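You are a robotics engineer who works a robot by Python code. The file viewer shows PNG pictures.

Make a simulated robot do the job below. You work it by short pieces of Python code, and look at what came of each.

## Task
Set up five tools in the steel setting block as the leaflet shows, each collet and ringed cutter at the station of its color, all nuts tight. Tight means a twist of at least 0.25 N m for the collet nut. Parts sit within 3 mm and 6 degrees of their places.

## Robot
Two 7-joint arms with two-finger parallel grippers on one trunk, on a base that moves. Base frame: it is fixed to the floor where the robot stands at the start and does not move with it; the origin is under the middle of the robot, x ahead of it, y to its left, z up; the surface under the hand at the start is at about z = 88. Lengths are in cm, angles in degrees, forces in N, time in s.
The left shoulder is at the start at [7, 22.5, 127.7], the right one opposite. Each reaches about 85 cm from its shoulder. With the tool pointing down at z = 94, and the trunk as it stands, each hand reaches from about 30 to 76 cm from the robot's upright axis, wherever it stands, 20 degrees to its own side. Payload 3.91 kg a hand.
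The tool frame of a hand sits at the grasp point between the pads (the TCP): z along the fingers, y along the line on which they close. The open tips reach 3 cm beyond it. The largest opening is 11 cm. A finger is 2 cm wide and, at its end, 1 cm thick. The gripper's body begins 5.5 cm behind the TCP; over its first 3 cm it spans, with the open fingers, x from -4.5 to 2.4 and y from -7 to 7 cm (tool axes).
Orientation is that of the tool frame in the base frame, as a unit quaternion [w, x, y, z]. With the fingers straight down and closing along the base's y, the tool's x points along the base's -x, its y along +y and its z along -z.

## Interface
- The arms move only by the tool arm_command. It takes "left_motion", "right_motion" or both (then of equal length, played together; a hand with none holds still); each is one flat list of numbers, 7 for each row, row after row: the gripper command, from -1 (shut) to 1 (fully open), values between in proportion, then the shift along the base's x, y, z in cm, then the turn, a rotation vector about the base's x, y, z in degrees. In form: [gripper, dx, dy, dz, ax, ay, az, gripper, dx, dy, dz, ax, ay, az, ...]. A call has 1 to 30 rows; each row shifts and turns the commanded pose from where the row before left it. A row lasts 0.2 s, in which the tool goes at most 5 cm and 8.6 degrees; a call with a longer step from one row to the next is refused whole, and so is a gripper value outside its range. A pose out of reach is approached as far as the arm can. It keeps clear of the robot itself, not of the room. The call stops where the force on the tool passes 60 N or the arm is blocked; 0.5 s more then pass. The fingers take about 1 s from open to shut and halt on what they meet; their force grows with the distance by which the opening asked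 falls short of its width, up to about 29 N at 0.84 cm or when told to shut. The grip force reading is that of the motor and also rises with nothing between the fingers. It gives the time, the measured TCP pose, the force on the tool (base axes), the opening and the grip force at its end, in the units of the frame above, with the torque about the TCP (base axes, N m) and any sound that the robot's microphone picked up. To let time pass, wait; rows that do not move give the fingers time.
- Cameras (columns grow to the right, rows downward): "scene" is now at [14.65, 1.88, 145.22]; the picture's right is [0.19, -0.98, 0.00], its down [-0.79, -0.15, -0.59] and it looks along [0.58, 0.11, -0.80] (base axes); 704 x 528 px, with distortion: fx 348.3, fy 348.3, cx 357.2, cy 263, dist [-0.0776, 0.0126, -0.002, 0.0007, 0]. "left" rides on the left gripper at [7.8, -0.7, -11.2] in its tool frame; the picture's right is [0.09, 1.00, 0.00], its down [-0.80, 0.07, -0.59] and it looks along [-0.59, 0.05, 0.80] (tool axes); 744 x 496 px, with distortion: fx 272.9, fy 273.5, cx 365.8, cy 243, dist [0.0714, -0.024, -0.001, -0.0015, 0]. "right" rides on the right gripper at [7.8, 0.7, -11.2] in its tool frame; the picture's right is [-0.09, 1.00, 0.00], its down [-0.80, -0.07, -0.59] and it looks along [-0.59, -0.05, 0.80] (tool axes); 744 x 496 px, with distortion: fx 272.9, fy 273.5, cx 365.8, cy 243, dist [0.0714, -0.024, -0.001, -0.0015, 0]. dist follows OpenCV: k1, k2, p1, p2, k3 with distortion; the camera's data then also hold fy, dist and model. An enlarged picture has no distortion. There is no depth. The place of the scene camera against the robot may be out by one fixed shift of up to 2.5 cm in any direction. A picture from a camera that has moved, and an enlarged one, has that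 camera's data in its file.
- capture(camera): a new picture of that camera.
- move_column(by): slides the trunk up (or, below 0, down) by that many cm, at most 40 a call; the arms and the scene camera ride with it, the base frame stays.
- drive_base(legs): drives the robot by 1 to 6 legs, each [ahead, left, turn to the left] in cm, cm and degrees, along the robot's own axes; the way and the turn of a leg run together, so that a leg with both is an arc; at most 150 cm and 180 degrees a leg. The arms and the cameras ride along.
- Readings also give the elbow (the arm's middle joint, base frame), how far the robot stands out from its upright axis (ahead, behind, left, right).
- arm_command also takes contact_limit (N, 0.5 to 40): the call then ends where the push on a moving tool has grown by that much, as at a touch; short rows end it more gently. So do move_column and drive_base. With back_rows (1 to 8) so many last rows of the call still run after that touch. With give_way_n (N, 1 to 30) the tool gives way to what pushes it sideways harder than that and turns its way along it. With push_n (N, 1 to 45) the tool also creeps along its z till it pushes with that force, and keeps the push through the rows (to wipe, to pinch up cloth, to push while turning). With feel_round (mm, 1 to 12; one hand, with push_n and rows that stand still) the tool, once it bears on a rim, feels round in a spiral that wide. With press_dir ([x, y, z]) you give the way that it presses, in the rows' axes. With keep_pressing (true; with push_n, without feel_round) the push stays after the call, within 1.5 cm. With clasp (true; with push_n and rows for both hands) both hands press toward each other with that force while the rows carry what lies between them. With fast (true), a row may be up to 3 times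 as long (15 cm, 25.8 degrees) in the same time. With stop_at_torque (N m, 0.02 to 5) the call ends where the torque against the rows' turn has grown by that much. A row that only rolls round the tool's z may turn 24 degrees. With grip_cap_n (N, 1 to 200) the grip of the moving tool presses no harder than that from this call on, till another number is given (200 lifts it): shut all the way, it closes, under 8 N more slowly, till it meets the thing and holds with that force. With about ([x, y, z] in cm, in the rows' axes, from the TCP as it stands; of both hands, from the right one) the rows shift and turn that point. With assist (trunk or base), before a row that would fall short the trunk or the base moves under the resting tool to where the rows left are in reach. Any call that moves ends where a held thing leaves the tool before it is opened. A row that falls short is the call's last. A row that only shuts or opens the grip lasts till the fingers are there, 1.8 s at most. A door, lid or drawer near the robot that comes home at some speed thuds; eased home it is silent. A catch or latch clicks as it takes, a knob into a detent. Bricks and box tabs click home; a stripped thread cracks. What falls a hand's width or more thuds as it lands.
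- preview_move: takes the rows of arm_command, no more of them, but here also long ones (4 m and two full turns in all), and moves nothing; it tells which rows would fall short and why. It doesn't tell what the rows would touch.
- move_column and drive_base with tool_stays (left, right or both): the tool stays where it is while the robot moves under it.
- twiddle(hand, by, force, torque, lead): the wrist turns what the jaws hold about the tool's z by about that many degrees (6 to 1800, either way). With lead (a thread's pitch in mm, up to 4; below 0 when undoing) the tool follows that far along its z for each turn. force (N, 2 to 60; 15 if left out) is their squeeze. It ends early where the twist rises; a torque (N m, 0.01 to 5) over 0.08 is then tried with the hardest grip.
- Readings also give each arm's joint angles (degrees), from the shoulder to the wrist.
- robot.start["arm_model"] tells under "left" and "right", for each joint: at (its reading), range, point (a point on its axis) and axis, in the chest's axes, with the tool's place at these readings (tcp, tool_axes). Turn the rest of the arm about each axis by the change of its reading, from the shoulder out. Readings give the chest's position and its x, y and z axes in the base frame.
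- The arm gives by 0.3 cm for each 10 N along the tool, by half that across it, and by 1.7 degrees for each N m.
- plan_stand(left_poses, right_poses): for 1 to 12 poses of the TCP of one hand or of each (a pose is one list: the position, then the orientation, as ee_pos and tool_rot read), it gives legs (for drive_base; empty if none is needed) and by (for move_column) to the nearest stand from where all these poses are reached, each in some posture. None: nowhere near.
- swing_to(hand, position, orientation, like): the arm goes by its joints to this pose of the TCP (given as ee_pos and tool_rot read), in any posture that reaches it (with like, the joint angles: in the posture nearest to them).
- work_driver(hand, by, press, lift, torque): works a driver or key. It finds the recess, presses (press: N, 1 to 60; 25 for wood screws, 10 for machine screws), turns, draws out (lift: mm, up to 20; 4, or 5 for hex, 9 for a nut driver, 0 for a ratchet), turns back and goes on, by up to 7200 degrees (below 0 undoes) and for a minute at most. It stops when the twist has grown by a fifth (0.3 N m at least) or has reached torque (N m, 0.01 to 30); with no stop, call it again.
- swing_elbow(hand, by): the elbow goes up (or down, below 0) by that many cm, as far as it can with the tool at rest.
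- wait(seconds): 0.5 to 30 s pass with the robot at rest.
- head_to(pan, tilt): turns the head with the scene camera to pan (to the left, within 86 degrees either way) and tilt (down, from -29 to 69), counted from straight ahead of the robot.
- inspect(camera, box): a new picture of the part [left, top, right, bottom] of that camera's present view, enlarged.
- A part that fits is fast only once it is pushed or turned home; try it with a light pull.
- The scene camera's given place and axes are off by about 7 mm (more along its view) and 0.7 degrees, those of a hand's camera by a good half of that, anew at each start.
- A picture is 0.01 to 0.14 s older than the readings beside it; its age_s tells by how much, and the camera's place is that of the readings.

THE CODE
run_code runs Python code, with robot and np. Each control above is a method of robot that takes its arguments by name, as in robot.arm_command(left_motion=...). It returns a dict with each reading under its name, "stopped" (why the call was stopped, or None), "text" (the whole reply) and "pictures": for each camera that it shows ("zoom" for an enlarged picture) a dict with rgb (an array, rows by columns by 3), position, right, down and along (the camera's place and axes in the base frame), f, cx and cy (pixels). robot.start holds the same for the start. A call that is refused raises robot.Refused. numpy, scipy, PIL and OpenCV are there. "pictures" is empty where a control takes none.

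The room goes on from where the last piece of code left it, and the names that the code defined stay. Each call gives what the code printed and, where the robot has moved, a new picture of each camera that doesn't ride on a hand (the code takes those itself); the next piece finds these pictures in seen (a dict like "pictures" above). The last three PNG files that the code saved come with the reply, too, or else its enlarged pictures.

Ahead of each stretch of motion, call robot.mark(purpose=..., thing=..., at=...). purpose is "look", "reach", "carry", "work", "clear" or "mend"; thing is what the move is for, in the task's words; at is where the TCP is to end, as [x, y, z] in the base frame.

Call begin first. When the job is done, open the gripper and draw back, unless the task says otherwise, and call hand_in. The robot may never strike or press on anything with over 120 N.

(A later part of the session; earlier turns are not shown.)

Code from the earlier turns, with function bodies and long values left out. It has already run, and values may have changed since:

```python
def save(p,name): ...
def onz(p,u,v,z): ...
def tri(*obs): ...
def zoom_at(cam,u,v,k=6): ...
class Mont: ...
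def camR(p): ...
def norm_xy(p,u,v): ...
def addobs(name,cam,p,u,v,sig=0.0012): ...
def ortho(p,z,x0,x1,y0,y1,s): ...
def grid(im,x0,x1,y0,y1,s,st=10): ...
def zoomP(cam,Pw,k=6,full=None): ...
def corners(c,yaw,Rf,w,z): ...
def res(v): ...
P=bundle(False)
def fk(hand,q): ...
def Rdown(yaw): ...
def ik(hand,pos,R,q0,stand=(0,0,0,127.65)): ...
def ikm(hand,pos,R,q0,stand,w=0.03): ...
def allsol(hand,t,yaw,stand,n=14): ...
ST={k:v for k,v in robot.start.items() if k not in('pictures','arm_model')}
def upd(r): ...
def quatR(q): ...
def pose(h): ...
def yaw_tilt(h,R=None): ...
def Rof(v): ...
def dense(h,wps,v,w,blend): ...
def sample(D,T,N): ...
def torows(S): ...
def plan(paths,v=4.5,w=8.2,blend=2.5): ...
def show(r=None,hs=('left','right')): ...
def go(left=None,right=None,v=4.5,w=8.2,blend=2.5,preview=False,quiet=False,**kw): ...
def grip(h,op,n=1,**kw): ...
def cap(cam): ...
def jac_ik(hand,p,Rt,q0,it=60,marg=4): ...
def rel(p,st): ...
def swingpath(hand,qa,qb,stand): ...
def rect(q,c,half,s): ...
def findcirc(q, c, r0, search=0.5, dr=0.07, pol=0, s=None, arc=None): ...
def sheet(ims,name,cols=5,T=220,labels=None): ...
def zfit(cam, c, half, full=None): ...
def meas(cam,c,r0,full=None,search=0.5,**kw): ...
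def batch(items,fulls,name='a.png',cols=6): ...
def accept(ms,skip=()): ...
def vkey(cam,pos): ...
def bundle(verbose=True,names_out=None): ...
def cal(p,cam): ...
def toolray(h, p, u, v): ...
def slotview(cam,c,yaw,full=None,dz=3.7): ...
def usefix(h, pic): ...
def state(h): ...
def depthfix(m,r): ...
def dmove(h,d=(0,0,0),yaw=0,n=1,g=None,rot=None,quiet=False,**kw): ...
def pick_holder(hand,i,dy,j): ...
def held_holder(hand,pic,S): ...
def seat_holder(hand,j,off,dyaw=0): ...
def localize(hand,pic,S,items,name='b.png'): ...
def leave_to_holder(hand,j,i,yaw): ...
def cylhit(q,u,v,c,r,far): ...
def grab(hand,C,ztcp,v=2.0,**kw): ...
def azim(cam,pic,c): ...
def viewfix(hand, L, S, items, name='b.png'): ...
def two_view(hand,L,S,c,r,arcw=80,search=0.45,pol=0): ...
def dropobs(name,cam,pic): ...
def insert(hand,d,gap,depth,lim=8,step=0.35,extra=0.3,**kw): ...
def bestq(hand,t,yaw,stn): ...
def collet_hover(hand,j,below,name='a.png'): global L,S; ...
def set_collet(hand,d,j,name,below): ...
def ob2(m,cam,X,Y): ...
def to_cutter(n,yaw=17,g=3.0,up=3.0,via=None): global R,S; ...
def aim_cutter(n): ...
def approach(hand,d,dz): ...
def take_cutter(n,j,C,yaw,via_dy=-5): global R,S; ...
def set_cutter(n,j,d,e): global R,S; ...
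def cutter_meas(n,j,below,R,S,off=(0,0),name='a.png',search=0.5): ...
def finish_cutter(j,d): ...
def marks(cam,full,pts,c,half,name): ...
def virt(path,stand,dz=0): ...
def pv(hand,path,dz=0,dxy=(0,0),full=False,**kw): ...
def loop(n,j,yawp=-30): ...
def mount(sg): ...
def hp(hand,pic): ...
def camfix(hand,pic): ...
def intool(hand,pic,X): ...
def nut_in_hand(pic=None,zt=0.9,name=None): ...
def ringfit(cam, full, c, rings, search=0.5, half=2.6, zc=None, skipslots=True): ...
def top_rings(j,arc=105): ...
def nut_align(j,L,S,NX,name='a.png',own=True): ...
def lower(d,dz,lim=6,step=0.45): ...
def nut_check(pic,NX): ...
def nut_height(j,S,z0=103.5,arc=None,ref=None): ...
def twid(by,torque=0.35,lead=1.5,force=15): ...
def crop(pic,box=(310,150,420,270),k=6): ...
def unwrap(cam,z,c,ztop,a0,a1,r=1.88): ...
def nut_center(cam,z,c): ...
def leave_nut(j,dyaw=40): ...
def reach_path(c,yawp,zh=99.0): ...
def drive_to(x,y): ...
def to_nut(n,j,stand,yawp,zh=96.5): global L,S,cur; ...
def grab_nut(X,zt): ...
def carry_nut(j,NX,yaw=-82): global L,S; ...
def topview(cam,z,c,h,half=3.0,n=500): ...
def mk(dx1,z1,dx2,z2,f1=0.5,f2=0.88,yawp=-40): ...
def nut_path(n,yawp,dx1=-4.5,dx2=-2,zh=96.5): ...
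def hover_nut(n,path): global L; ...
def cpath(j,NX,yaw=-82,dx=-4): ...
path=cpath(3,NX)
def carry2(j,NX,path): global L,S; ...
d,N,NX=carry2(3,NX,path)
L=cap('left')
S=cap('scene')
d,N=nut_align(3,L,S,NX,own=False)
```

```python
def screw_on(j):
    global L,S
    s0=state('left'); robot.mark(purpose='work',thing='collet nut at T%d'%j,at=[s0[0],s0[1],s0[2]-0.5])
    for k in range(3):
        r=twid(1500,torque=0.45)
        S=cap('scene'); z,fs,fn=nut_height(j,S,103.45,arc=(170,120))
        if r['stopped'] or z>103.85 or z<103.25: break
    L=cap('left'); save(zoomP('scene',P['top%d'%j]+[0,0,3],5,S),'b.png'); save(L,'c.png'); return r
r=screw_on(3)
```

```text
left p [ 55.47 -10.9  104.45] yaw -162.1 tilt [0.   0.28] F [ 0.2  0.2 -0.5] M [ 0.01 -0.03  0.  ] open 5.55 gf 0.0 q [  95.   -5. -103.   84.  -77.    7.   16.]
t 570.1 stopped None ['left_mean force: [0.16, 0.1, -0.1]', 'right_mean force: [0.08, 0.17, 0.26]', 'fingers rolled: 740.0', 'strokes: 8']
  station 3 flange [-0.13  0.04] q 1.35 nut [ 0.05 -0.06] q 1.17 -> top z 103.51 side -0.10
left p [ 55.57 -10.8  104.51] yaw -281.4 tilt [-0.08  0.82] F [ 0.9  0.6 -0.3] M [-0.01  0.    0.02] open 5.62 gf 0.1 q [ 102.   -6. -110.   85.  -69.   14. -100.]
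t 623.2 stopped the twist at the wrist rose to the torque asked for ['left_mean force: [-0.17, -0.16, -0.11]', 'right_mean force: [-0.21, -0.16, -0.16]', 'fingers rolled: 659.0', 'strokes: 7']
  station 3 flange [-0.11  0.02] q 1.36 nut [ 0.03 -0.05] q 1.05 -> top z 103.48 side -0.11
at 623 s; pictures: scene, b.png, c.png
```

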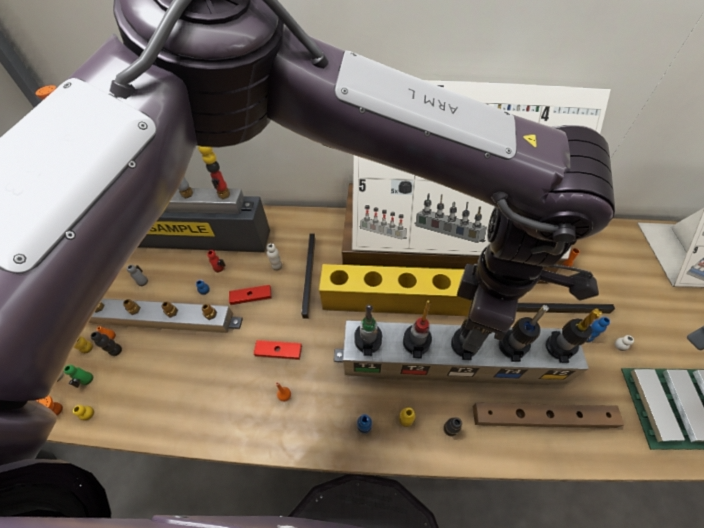

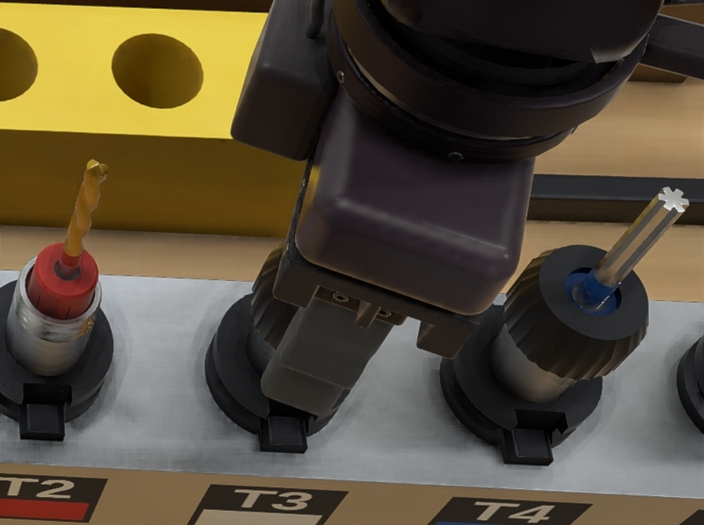

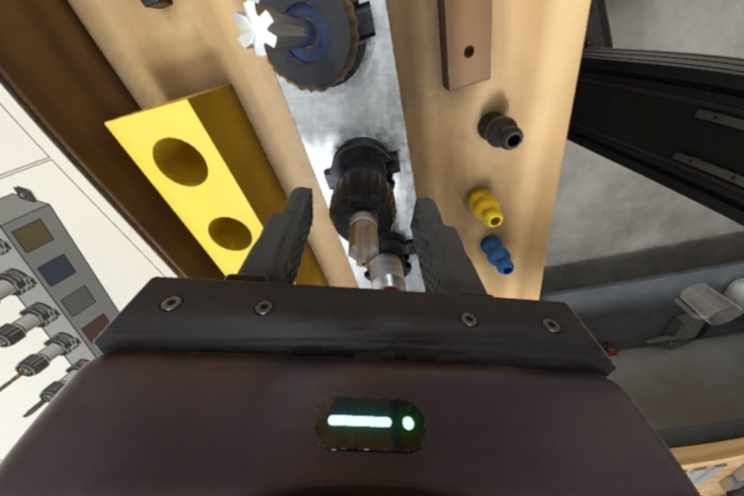

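```python
def nut_height_hand(j,L,z0=103.4):
    T=P['top%d'%j]
    fs=ringfit('left',L,T,[(2.29,98.05,55)],half=2.6,search=0.4)
    fn=ringfit('left',L,np.r_[T[:2]+fs['d'],z0],[(1.595,z0,140),(0.812,z0,70)],half=1.7,search=0.4)
    u=fn['C']-fn['pos']; u/=np.linalg.norm(u); dd=fn['d']; t=-(dd@u[:2])/(u[:2]@u[:2]); z=z0+t*u[2]
    print(' flange',fs['d'],fs['q'],'nut',fn['d'],fn['q'],'z',z,'in tool',intool('left',L,fn['C'])); sheet([fs['ov'],fn['ov']],'a.png',2,400)
    return fn
fn=nut_height_hand(3,L)
m2=meas('left',fn['C'],1.595,L,dr=0.03,search=0.15); C=depthfix(m2,1.595); print(m2['r'],C,intool('left',L,C))
save(zoomP('left',C,5,L),'b.png')
```

```text
flange [-0.06  0.05] 1.1085267229736333 nut [ 0.01 -0.06] 1.2845817605862204 z 103.30550578641082 in tool [ 0.1  -0.03  1.13]
1.5803902850074527 [ 55.39 -10.89 103.29] [ 0.03 -0.03  1.24]
at 623 s; pictures: a.png, b.png
```

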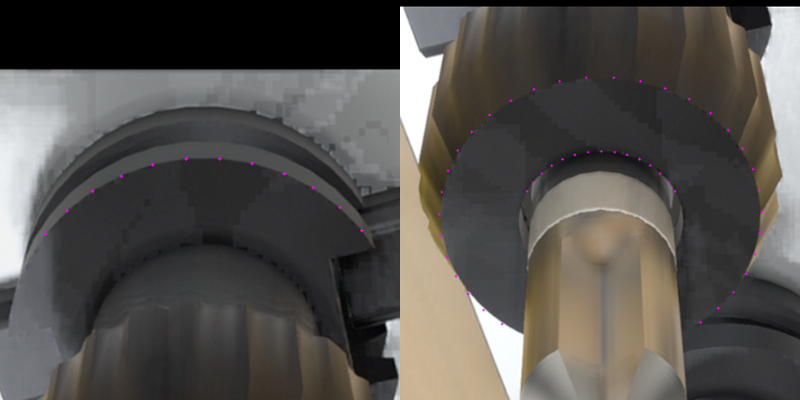

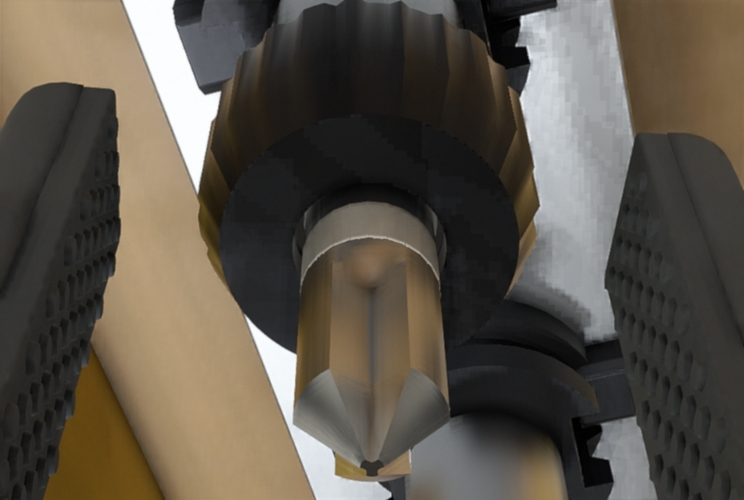

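```python
r=leave_nut(3,dyaw=80)
S=cap('scene'); z,fs,fn=nut_height(3,S,103.35,arc=(170,120)); z,fs,fn=nut_height(4,S,103.35,arc=(170,120)); z,fs,fn=nut_height(5,S,103.35,arc=(170,120))
save(zoomP('scene',P['top3']+[0,0,3],5,S),'b.png')
print(P['nutE'],P['nutD']); save(zoomP('scene',(P['nutE']+P['nutD'])/2,4,S),'a.png')
cur=np.array(ST['robot x, y, heading'],float); print(cur)
```

```text
left p [ 52.63  -7.93 114.56] yaw -201.7 tilt [ 0.09 -0.02] F [-0.4  0.6 -0.5] M [-0.01  0.01 -0.02] open 5.44 gf 0.0 q [ 118.    1. -105.  101.  -70.   24.  -12.]
t 626.1 stopped None ["left joints allow a turn about the tool's z of: [180.0, -180.0]"]
  station 3 flange [-0.11  0.01] q 1.34 nut [ 0.06 -0.02] q 1.34 -> top z 103.40 side -0.07
  station 4 flange [-0.15 -0.02] q 1.30 nut [ 0.05 -0.03] q 1.42 -> top z 103.40 side -0.07
  station 5 flange [-0.11 -0.  ] q 1.37 nut [ 0.05 -0.05] q 1.43 -> top z 103.42 side -0.08
[52.15 71.28 90.8 ] [62.62 73.56 90.8 ]
[13.96 -0.62  0.1 ]
at 626 s; pictures: scene, b.png, a.png
```

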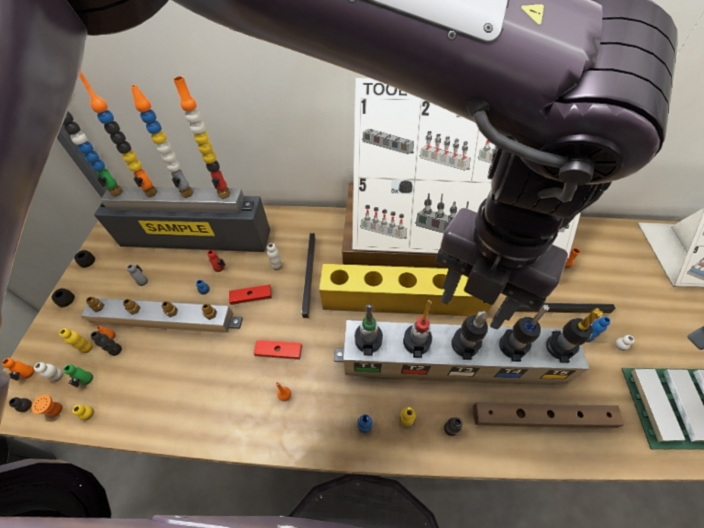

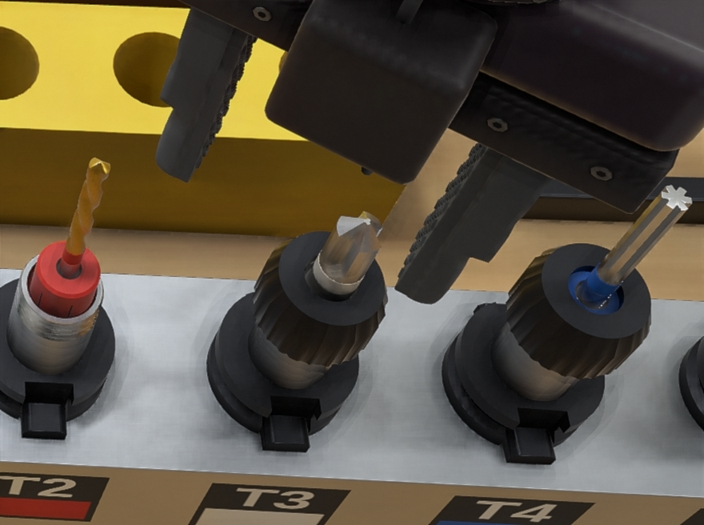

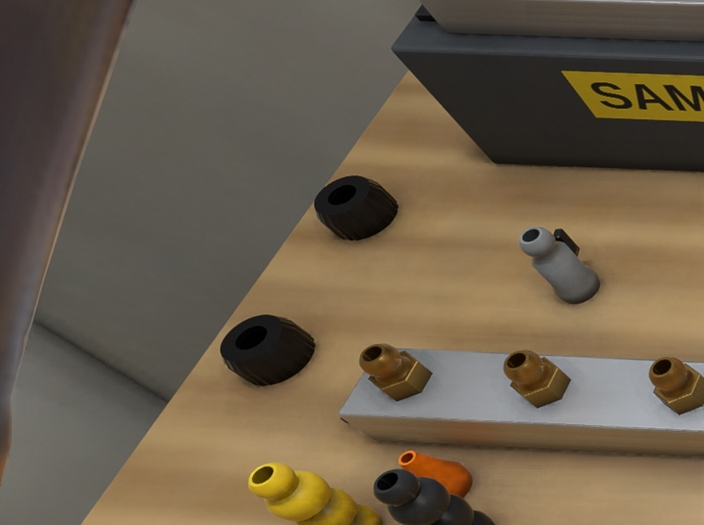

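```python
def test_stand(n,j,stand,yawp,dz=0,dx1=-3,dx2=-1.5,dxc=-2):
    c=P[n]; s0=state('left'); y0=s0[3]; T=P['top%d'%j]; st=np.array([stand[0],stand[1],0.0])
    yl=s0[1]+stand[1]-cur[1]
    p1=[dict(p=[max(c[0]+dx1,54),max(c[1]-34,yl+18),113.8],yaw=y0+(yawp-y0)*0.5,b=8),dict(p=[max(c[0]+dx2,54),c[1]-13,107],yaw=y0+(yawp-y0)*0.88,b=6),dict(p=[c[0]-0.5,c[1]-1.2,101.0],yaw=yawp,g=5.1,b=2),dict(p=[c[0],c[1],91.7])]
    p2=[dict(p=[c[0],c[1]-2,100.7],b=3),dict(p=[max(c[0]+dxc,55),c[1]-22,108],b=6),dict(p=[T[0]-1,T[1]+20,114.6],yaw=-77,b=5),dict(p=[T[0]-1.0,T[1]+2.0,114.2],yaw=-82,b=1.5),dict(p=[T[0],T[1],104.2])]
    print(n,stand,yawp,dz); t1=pv('left',virt(p1,st,dz)); t2=pv('left',virt(p1+p2,st,dz)); return t1,t2
for n in ['nutE','nutD']:
    for stand in [(14,7),(13,9),(12,10)]:
        for yawp in (-40,):
            test_stand(n,2,stand,yawp)
```

```text
nutE (14, 7) -40 0
   24 rows; every row is in reach
   30 rows; every row is in reach
nutE (13, 9) -40 0
   24 rows; every row is in reach
   30 rows; every row is in reach
nutE (12, 10) -40 0
   24 rows; every row is in reach
   30 rows; every row is in reach
nutD (14, 7) -40 0
   24 rows; left hand would fall short: row 24 (row 24: joint 3, 4 at its end (1 is at the shoulder); short by 1.1 cm and 0.0 degrees; another
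   30 rows; every row is in reach
nutD (13, 9) -40 0
   24 rows; every row is in reach
   30 rows; every row is in reach
nutD (12, 10) -40 0
   24 rows; every row is in reach
   30 rows; every row is in reach
at 626 s; pictures: scene
```

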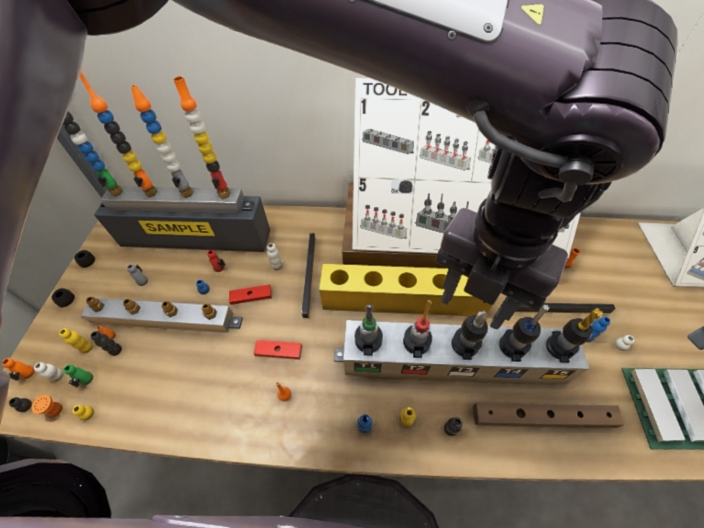

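```python
def test_roll(j,stand):
    T=P['top%d'%j]; st=np.array([stand[0],stand[1],0.0])
    p=[dict(p=[T[0],T[1],114.2],yaw=-150,b=1.5),dict(p=[T[0],T[1],104.4],yaw=-82),dict(p=[T[0],T[1],104.35],yaw=-180),dict(p=[T[0],T[1],104.3],yaw=-280)]
    print('roll',j,stand); return pv('left',virt(p,st))
for stand in [(12,10),(12,11),(13,11),(11,11)]:
    test_stand('nutE',2,stand,-40); test_stand('nutD',1,stand,-25); test_roll(2,stand); test_roll(1,stand)
```

```text
nutE (12, 10) -40 0
   24 rows; every row is in reach
   30 rows; every row is in reach
nutD (12, 10) -25 0
   25 rows; every row is in reach
   30 rows; every row is in reach
roll 2 (12, 10)
   30 rows; every row is in reach
roll 1 (12, 10)
   30 rows; every row is in reach
nutE (12, 11) -40 0
   24 rows; every row is in reach
   30 rows; every row is in reach
nutD (12, 11) -25 0
   25 rows; every row is in reach
   30 rows; every row is in reach
roll 2 (12, 11)
   30 rows; every row is in reach
roll 1 (12, 11)
   30 rows; every row is in reach
nutE (13, 11) -40 0
   24 rows; every row is in reach
   30 rows; every row is in reach
nutD (13, 11) -25 0
   25 rows; every row is in reach
   30 rows; every row is in reach
roll 2 (13, 11)
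   30 rows; every row is in reach
roll 1 (13, 11)
   30 rows; every row is in reach
nutE (11, 11) -40 0
   24 rows; every row is in reach
   30 rows; every row is in reach
nutD (11, 11) -25 0
   25 rows; every row is in reach
   30 rows; every row is in reach
roll 2 (11, 11)
   30 rows; every row is in reach
roll 1 (11, 11)
   30 rows; every row is in reach
at 626 s; pictures: scene
```

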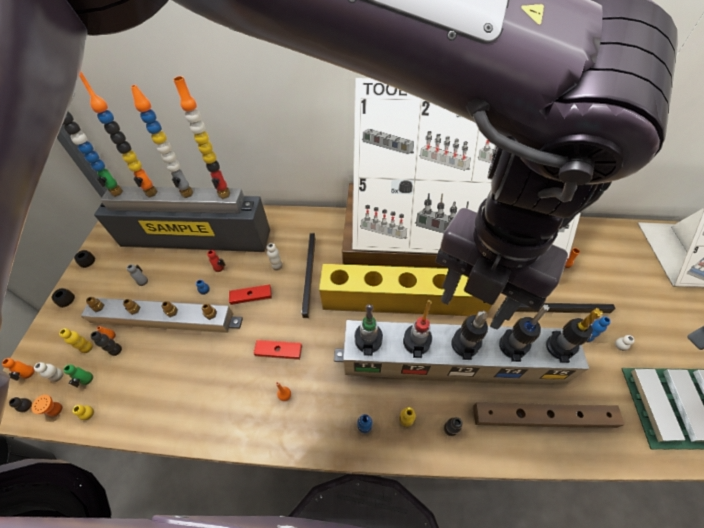

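```python
c=P['nutE']; robot.mark(purpose='reach',thing='collet nut for T2',at=[c[0],c[1],91.8])
r=drive_to(12,11); cur=np.array(ST['robot x, y, heading'],float)
def nut_path2(n,yawp,zh=96.5):
    c=P[n]; s0=state('left'); y0=s0[3]
    return [dict(p=[max(c[0]-5,53),max(c[1]-34,s0[1]+18),113.8],yaw=y0+(yawp-y0)*0.5,b=8),dict(p=[max(c[0]-3,53),c[1]-13,107],yaw=y0+(yawp-y0)*0.88,b=6),dict(p=[c[0]-0.5,c[1]-1.2,101.0],yaw=yawp,g=5.1,b=2),dict(p=[c[0],c[1],zh],v=3)]
if not r['stopped']:
    X=hover_nut('nutE',nut_path2('nutE',-40)); print(X)
```

```text
base [12.13, 10.57, 0.4] t 627.9 None
   24 rows; every row is in reach
left p [51.91 71.21 96.58] yaw -40.2 tilt [-0.07  0.07] F [-0.2  0.2  0.6] M [-0.02  0.02  0.02] open 5.13 gf 0.0 q [  96.   78. -124.   68.  -64.   11.   42.]
t 633.4 stopped None ["left joints allow a turn about the tool's z of: [220.0, -130.0]"]
[52.12 71.25 90.8 ] 0.8213180645897131 1.6129609970108854 [52.05 71.3  90.99] in tool [0.12 0.27 5.62] [0.11 0.27 5.64]
[0.12 0.27 5.62]
at 633 s; pictures: scene, c.png, a.png
```

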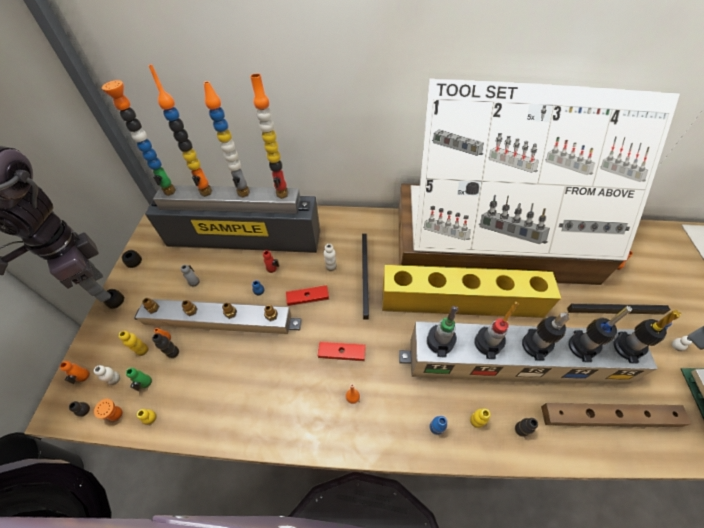

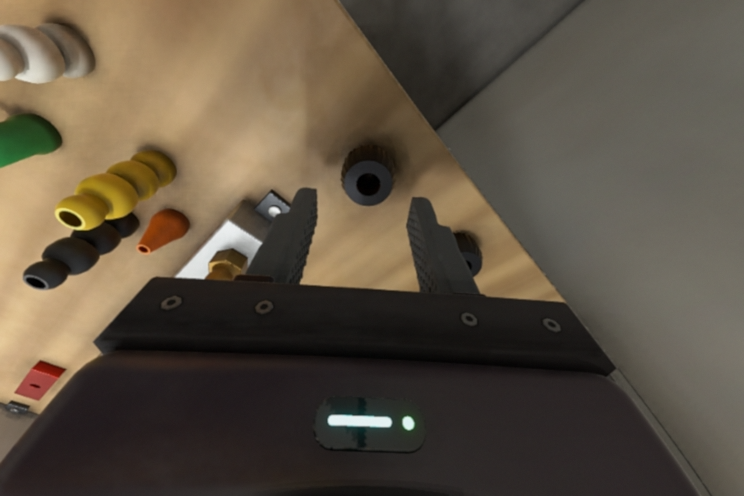

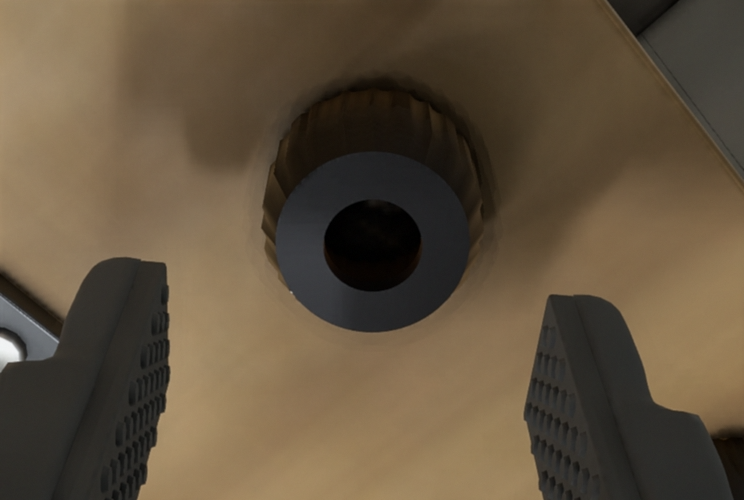

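```python
q=cal(L,'left'); ok=True
for uv,zz in [((290,206),88.7),((271,190),88.7),((228,221),90.9),((262,240),90.9),((228,255),92.0)]:
    W=onz(q,uv[0],uv[1],zz); t_=intool('left',L,W)-[0.19,0.27,0]; print(W,t_); ok&=(abs(t_[1])>4.6 or abs(t_[0])>2)
if ok:
    NX=grab_nut(X,1.05); print(NX)
    T=P['top2']; path=cpath(2,NX,dx=1)
    t=pv('left',path+[dict(p=[T[0],T[1],104.2])],v=4)
```

```text
[50.87 64.64 88.7 ] [-3.47 -5.84  7.93]
[49.09 64.44 88.7 ] [-2.23 -7.14  7.93]
[48.66 61.43 90.9 ] [-3.86 -9.71  5.74]
[51.18 62.11 90.9 ] [-5.34 -7.57  5.73]
[50.36 59.97 92.  ] [-6.1  -9.74  4.64]
left p [52.16 71.39 91.72] yaw -40.1 tilt [-0.11  0.09] F [-0.7 -0.6  1.4] M [0.04 0.   0.03] open 3.63 gf 28.8 q [  87.   73. -124.   63.  -56.   15.   45.]
t 635.8 stopped None ['left_mean force: [-0.1, 0.05, 0.22]', 'right_mean force: [-0.13, 0.25, -0.14]', "left joints allow a turn about the tool's z of: [220.0, -130.0]"]
 nut top in tool [ 0.14 -0.03  0.98] by outer edge [ 0.13 -0.03  1.  ] r 0.818 1.592
[ 0.14 -0.03  0.98]
   26 rows; every row is in reach
at 636 s; pictures: scene, a.png
```

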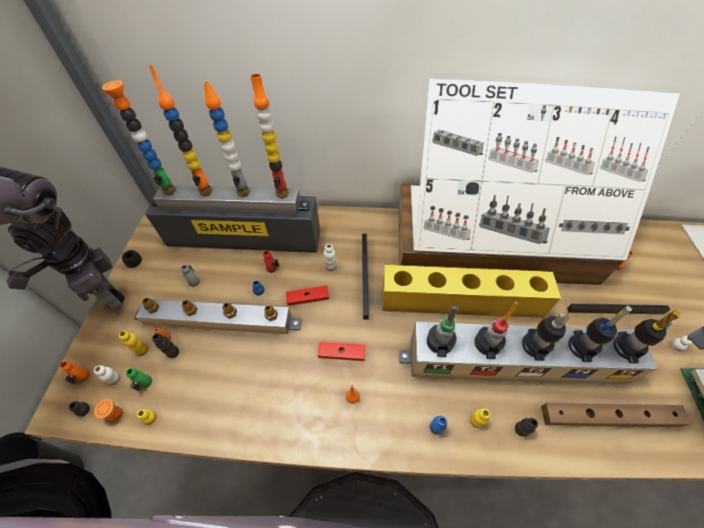

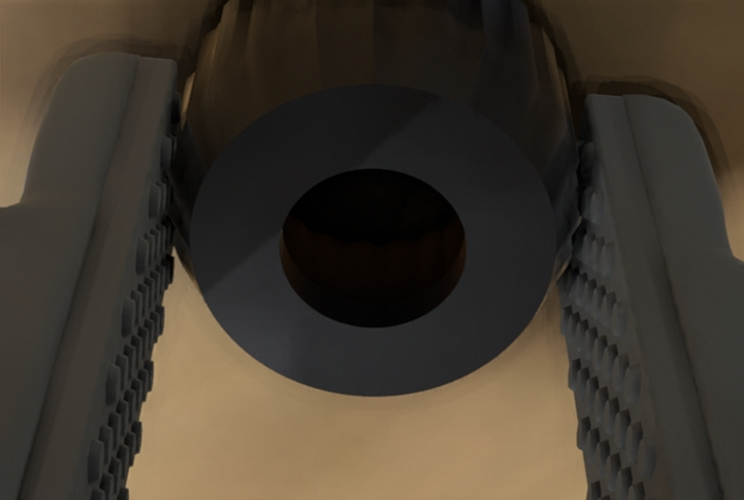

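```python
path[-1]['p']=[T[0],T[1]-0.2,path[-1]['p'][2]]; path[-2]['p'][2]=114.8; path[-3]['p'][2]=115.0
d,N,NX=carry2(2,NX,path)
save(zoomP('scene',P['top2']+[0,0,5],5,S),'a.png')
```

```text
left p [ 54.38  -3.17 114.02] yaw -81.7 tilt [0.06 0.  ] F [-0.5  0.4 -1.6] M [0.03 0.   0.01] open 3.63 gf 28.8 q [ 117.  -13. -110.   80.  -68.   30.  103.]
t 641.8 stopped None ["left joints allow a turn about the tool's z of: [60.0, -70.0]"]
 nut top in tool [ 0.09 -0.02  1.04] by outer edge [ 0.11 -0.02  1.01] r 0.809 1.599
  hand fit [-0.08  0.09] q 1.25
  hand fit [-0.13  0.07] q 2.03
  nut by hand [ 54.28  -3.22 112.95] shift [ 0.1  -0.07  0.03]
  scene fit [ 0.04 -0.04] q 1.04 nut by scene [ 54.22  -3.19 112.95] q 1.52
 nut [ 54.28  -3.22 112.9 ] DELTA holder [  0.06   0.25 -11.16] collet [0.1  0.21] tilt [0.09 0.02]
at 642 s; pictures: scene, b.png, c.png, a.png
```

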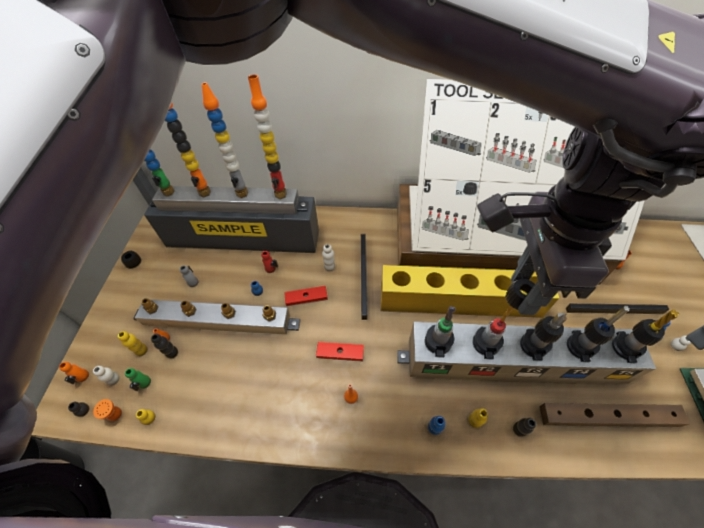

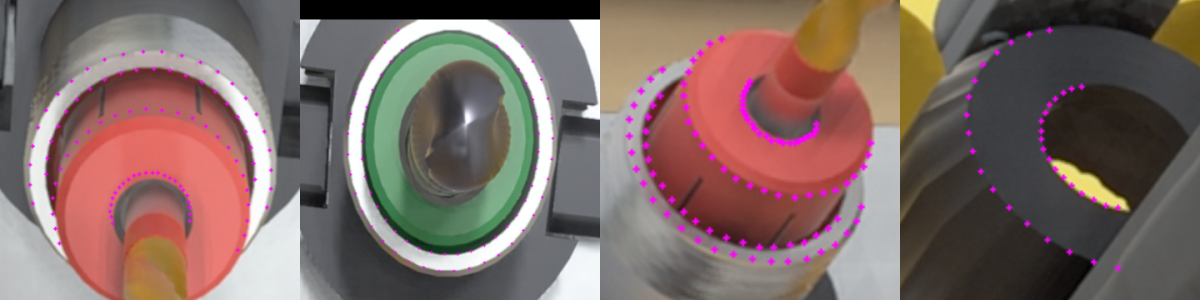

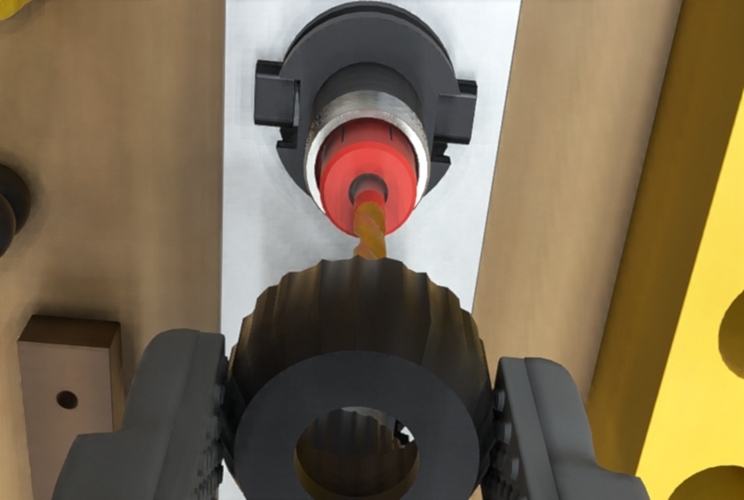

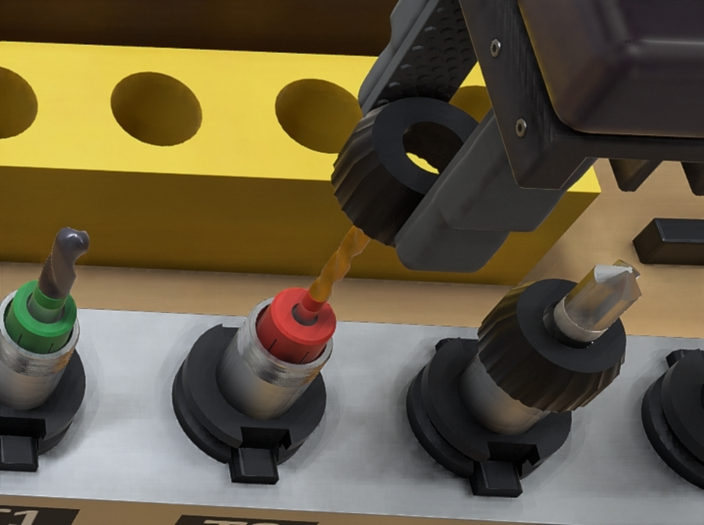

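```python
r=lower((0.07,0.22), N[2]-106.0)
L=cap('left');S=cap('scene'); nut_check(L,NX); d,N=nut_align(2,L,S,NX)
save(zoomP('scene',P['top2']+[0,0,3],5,S),'b.png'); save(zoomP('left',N,4,L),'c.png')
```

```text
left p [ 54.32  -3.   106.95] yaw -81.7 tilt [0.06 0.  ] F [ 0.  -0.5 -0.2] M [-0.02  0.02 -0.02] open 3.63 gf 29.2 q [ 110.  -15. -115.   79.  -63.   24.  104.]
t 645.5 stopped None ["left joints allow a turn about the tool's z of: [50.0, -80.0]"]
 went down 7.07 of 6.90
  nut shift in the grip [ 0.02 -0.   -0.  ] q 2.28
  hand fit [-0.08  0.01] q 1.87
  nut by hand [ 54.4   -2.99 106.06] shift [ 0.08 -0.01  0.  ]
  scene fit [-0.06  0.03] q 1.28 nut by scene [ 54.36  -3.03 106.06] q 1.49
 nut [ 54.39  -3.01 106.05] DELTA holder [-0.05  0.03 -4.32] collet [-0.   -0.01] tilt [-0.04 -0.01]
at 646 s; pictures: scene, a.png, b.png, c.png
```

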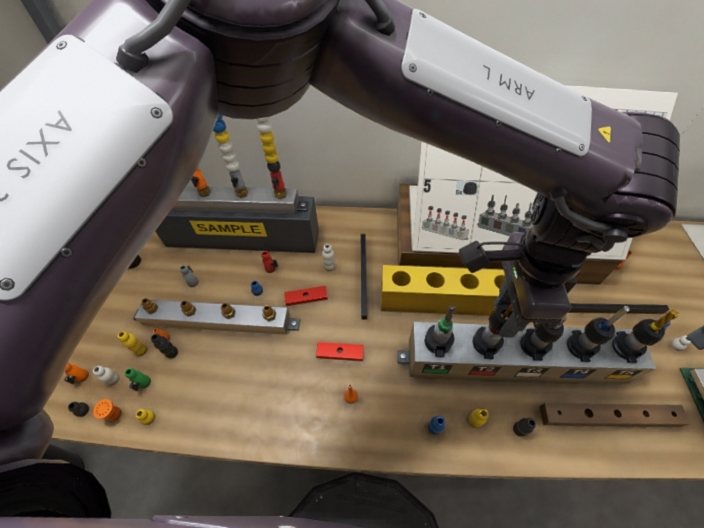

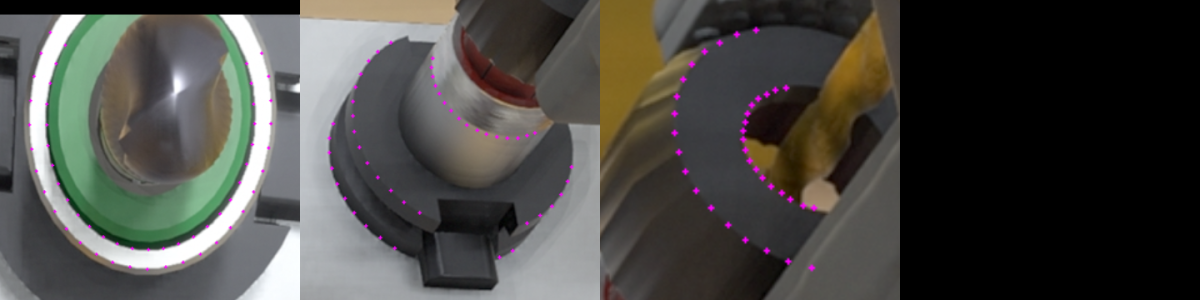

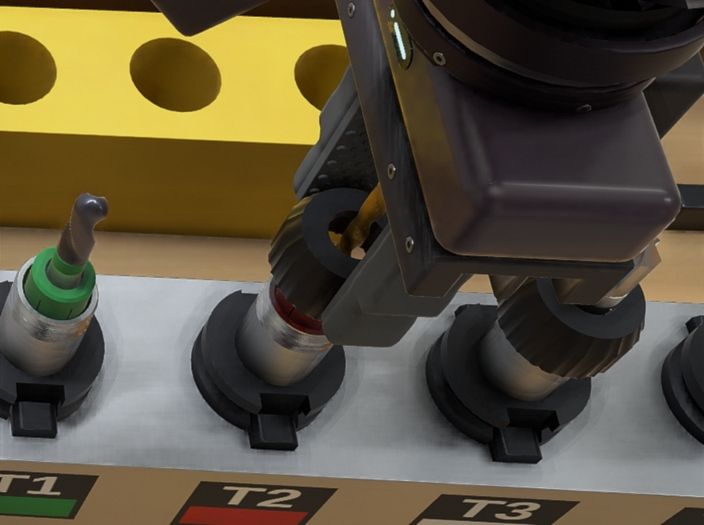

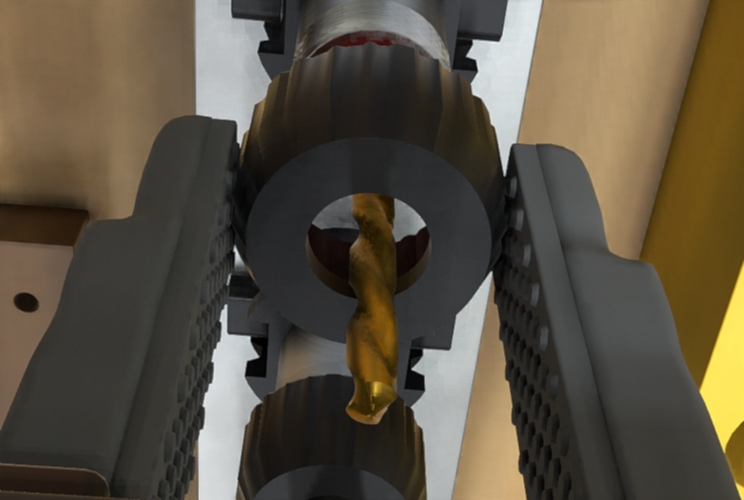

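```python
r=robot.preview_move(left_motion=[-1,0,0,-2.2,0,0,0]+[-1,0,0,0,0,0,-8]*25); print(r['text'][:700])
print(state('right'), ST['left_joint angles'], ST['left_elbow'])
```

```text
every row is in reach
[ 52.35 -26.08 115.59  35.02   0.06  -0.03   6.  ] [109.9, -15.0, -115.3, 79.3, -63.1, 24.1, 103.9] [46.37, 23.34, 144.26]
at 646 s; pictures: scene
```

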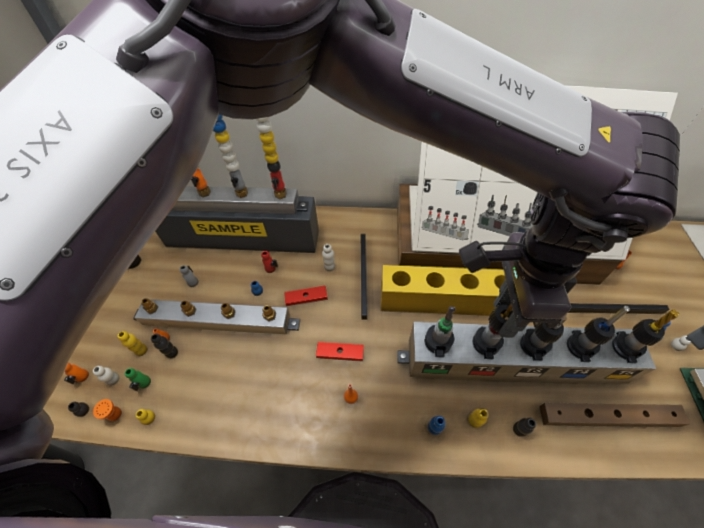

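```python
r=lower((-0.03,0.02),2.7,lim=5,step=0.3)
L=cap('left');S=cap('scene'); nut_check(L,NX); d,N=nut_align(2,L,S,NX)
save(zoomP('scene',P['top2']+[0,0,3],5,S),'b.png'); save(L,'c.png')
```

```text
left p [ 54.46  -3.08 104.69] yaw -81.7 tilt [0.03 0.03] F [-0.5 -1.9 -0.3] M [-0.05  0.06  0.  ] open 3.63 gf 29.3 q [ 107.  -16. -117.   78.  -62.   22.  104.]
t 647.9 stopped stopped in row 9 (left hand): the force on the tool changed by as much as was asked; the commanded pose now lies on the row's line, as far along as the tool got ["left joints allow a turn about the tool's z of: [50.0, -80.0]", "stopped in row 9 (left hand): the force on the tool changed by as much as was asked; the commanded pose now lies on the row's line, as far along as the tool got"]
 went down 2.26 of 2.70
  nut shift in the grip [ 0.  0. -0.] q 2.11
  hand fit [-0.13  0.06] q 1.89
  nut by hand [ 54.37  -2.95 103.78] shift [ 0.13 -0.06  0.  ]
  scene fit [-0.08  0.03] q 1.31 nut by scene [ 54.37  -3.   103.78] q 1.40
 nut [ 54.36  -2.97 103.82] DELTA holder [-0.02 -0.01 -2.09] collet [ 0.02 -0.05] tilt [0.   0.19]
at 648 s; pictures: scene, a.png, b.png, c.png
```

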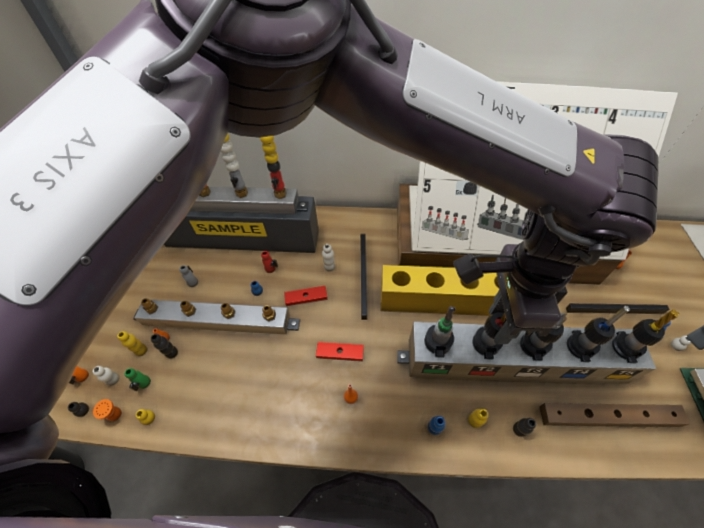

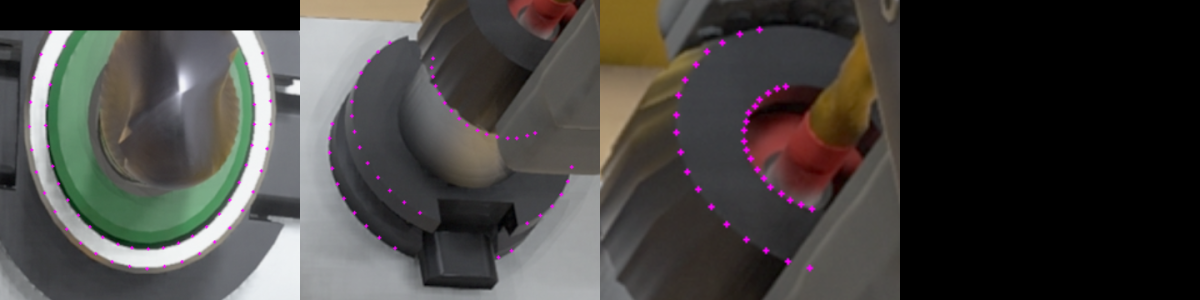

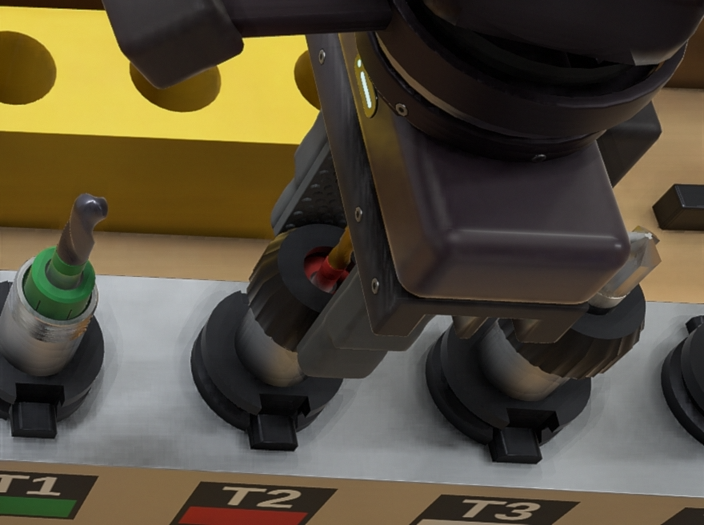

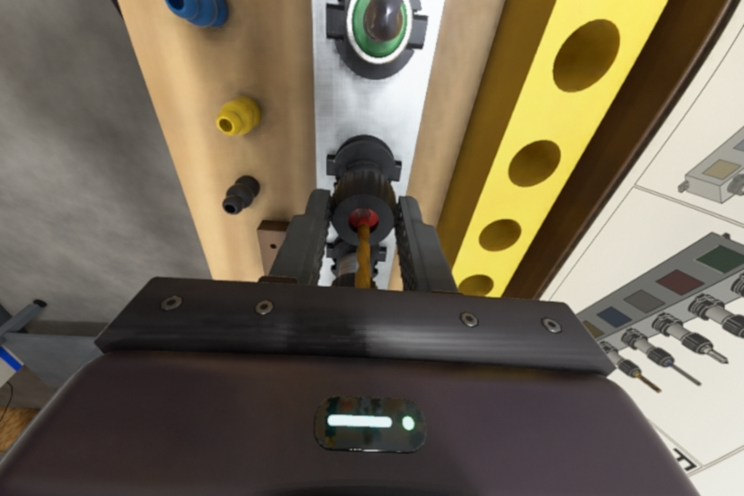

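```python
s0=state('left'); robot.mark(purpose='work',thing='collet nut at T2',at=[s0[0],s0[1],s0[2]-0.5])
r=twid(1500,torque=0.45)
S=cap('scene'); L=cap('left'); z,fs,fn=nut_height(2,S,103.55,arc=(170,120)); fn=nut_height_hand(2,L,103.55)
save(zoomP('scene',P['top2']+[0,0,3],5,S),'b.png'); save(L,'c.png')
```

```text
left p [ 54.39  -2.87 104.63] yaw -112.3 tilt [ 0.14 -0.13] F [-0.9  0.2 -0.7] M [ 0.02  0.03 -0.03] open 5.53 gf 0.0 q [  93.  -12. -100.   73.  -80.    6.   62.]
t 713.5 stopped None ['left_mean force: [-0.08, 0.16, 0.27]', 'right_mean force: [-0.1, 0.13, -0.2]', 'fingers rolled: 510.0', 'strokes: 9']
  station 2 flange [-0.08  0.02] q 1.34 nut [0.55 0.04] q 1.07 -> top z 104.18 side 0.23
 flange [0.09 0.21] 1.1900428340611326 nut [-0.07 -0.17] 1.7497601878835796 z 103.85510103022376 in tool [ 0.03 -0.04  1.2 ]
at 714 s; pictures: scene, a.png, b.png, c.png
```

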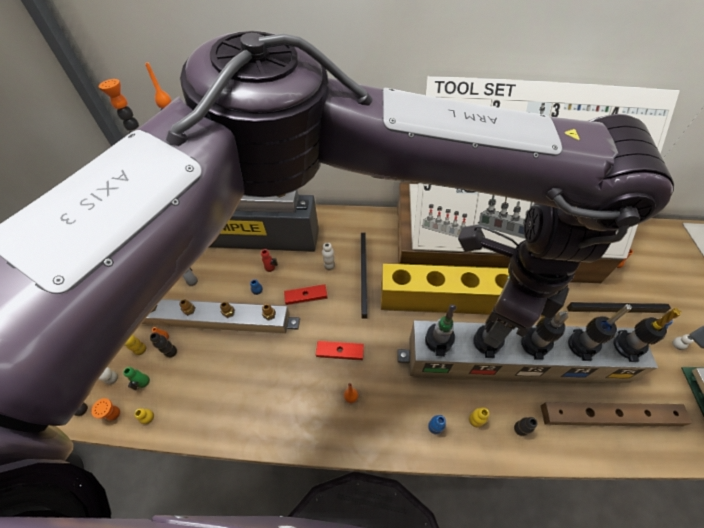

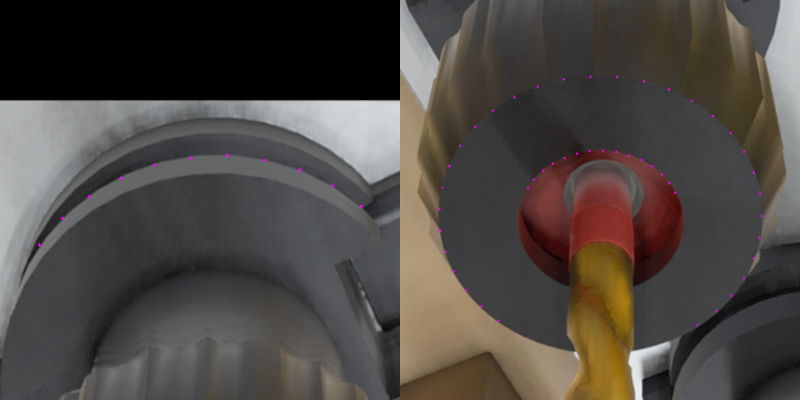

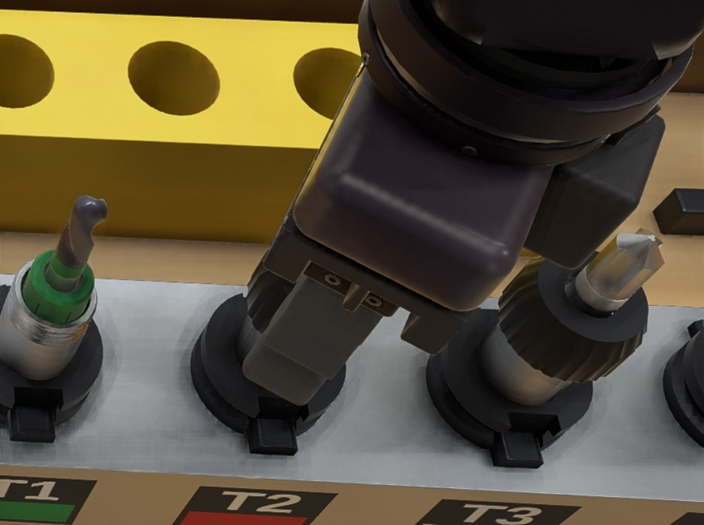

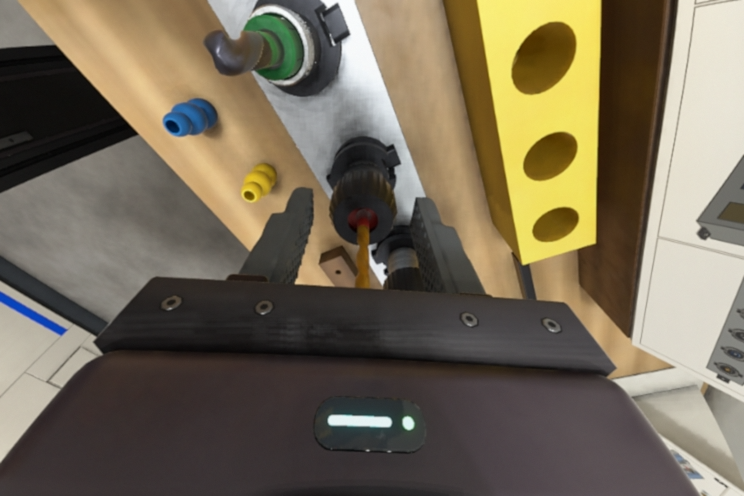

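```python
def nutz(L,z0=103.5):
    p,Rt=hp('left',L); fn=ringfit('left',L,np.r_[p[:2],z0],[(1.595,z0,140),(0.812,z0,70)],half=1.7,search=0.4)
    m2=meas('left',fn['C'],1.595,L,dr=0.03,search=0.15); C=depthfix(m2,1.595); print('  nut top',C,'in tool',intool('left',L,C)); return C
nutz(L)
for k in range(2):
    r=twid(1500,torque=0.45); L=cap('left'); C=nutz(L,103.4)
    if r['stopped'] or C[2]<103.15 or C[2]>103.8: break
S=cap('scene'); z,fs,fn=nut_height(2,S,103.4,arc=(170,120))
save(zoomP('scene',P['top2']+[0,0,3],5,S),'b.png'); save(zoomP('left',C,4,L),'c.png')
```

```text
nut top [ 54.37  -2.91 103.63] in tool [ 0.06 -0.04  1.13]
left p [ 54.46  -2.99 104.6 ] yaw -194.5 tilt [-0.11 -0.12] F [-0.2 -0.3  0.4] M [0.02 0.01 0.02] open 5.64 gf 0.0 q [  98.  -12. -106.   76.  -74.   12.  -16.]
t 773.9 stopped the twist at the wrist rose to the torque asked for ['left_mean force: [0.24, -0.16, -0.4]', 'right_mean force: [0.02, 0.1, 0.16]', 'fingers rolled: 802.0', 'strokes: 8']
  nut top [ 54.32  -3.04 103.41] in tool [-0.04 -0.06  1.29]
  station 2 flange [-0.1   0.05] q 1.33 nut [ 0.03 -0.02] q 1.39 -> top z 103.41 side -0.08
at 774 s; pictures: scene, b.png, c.png
```

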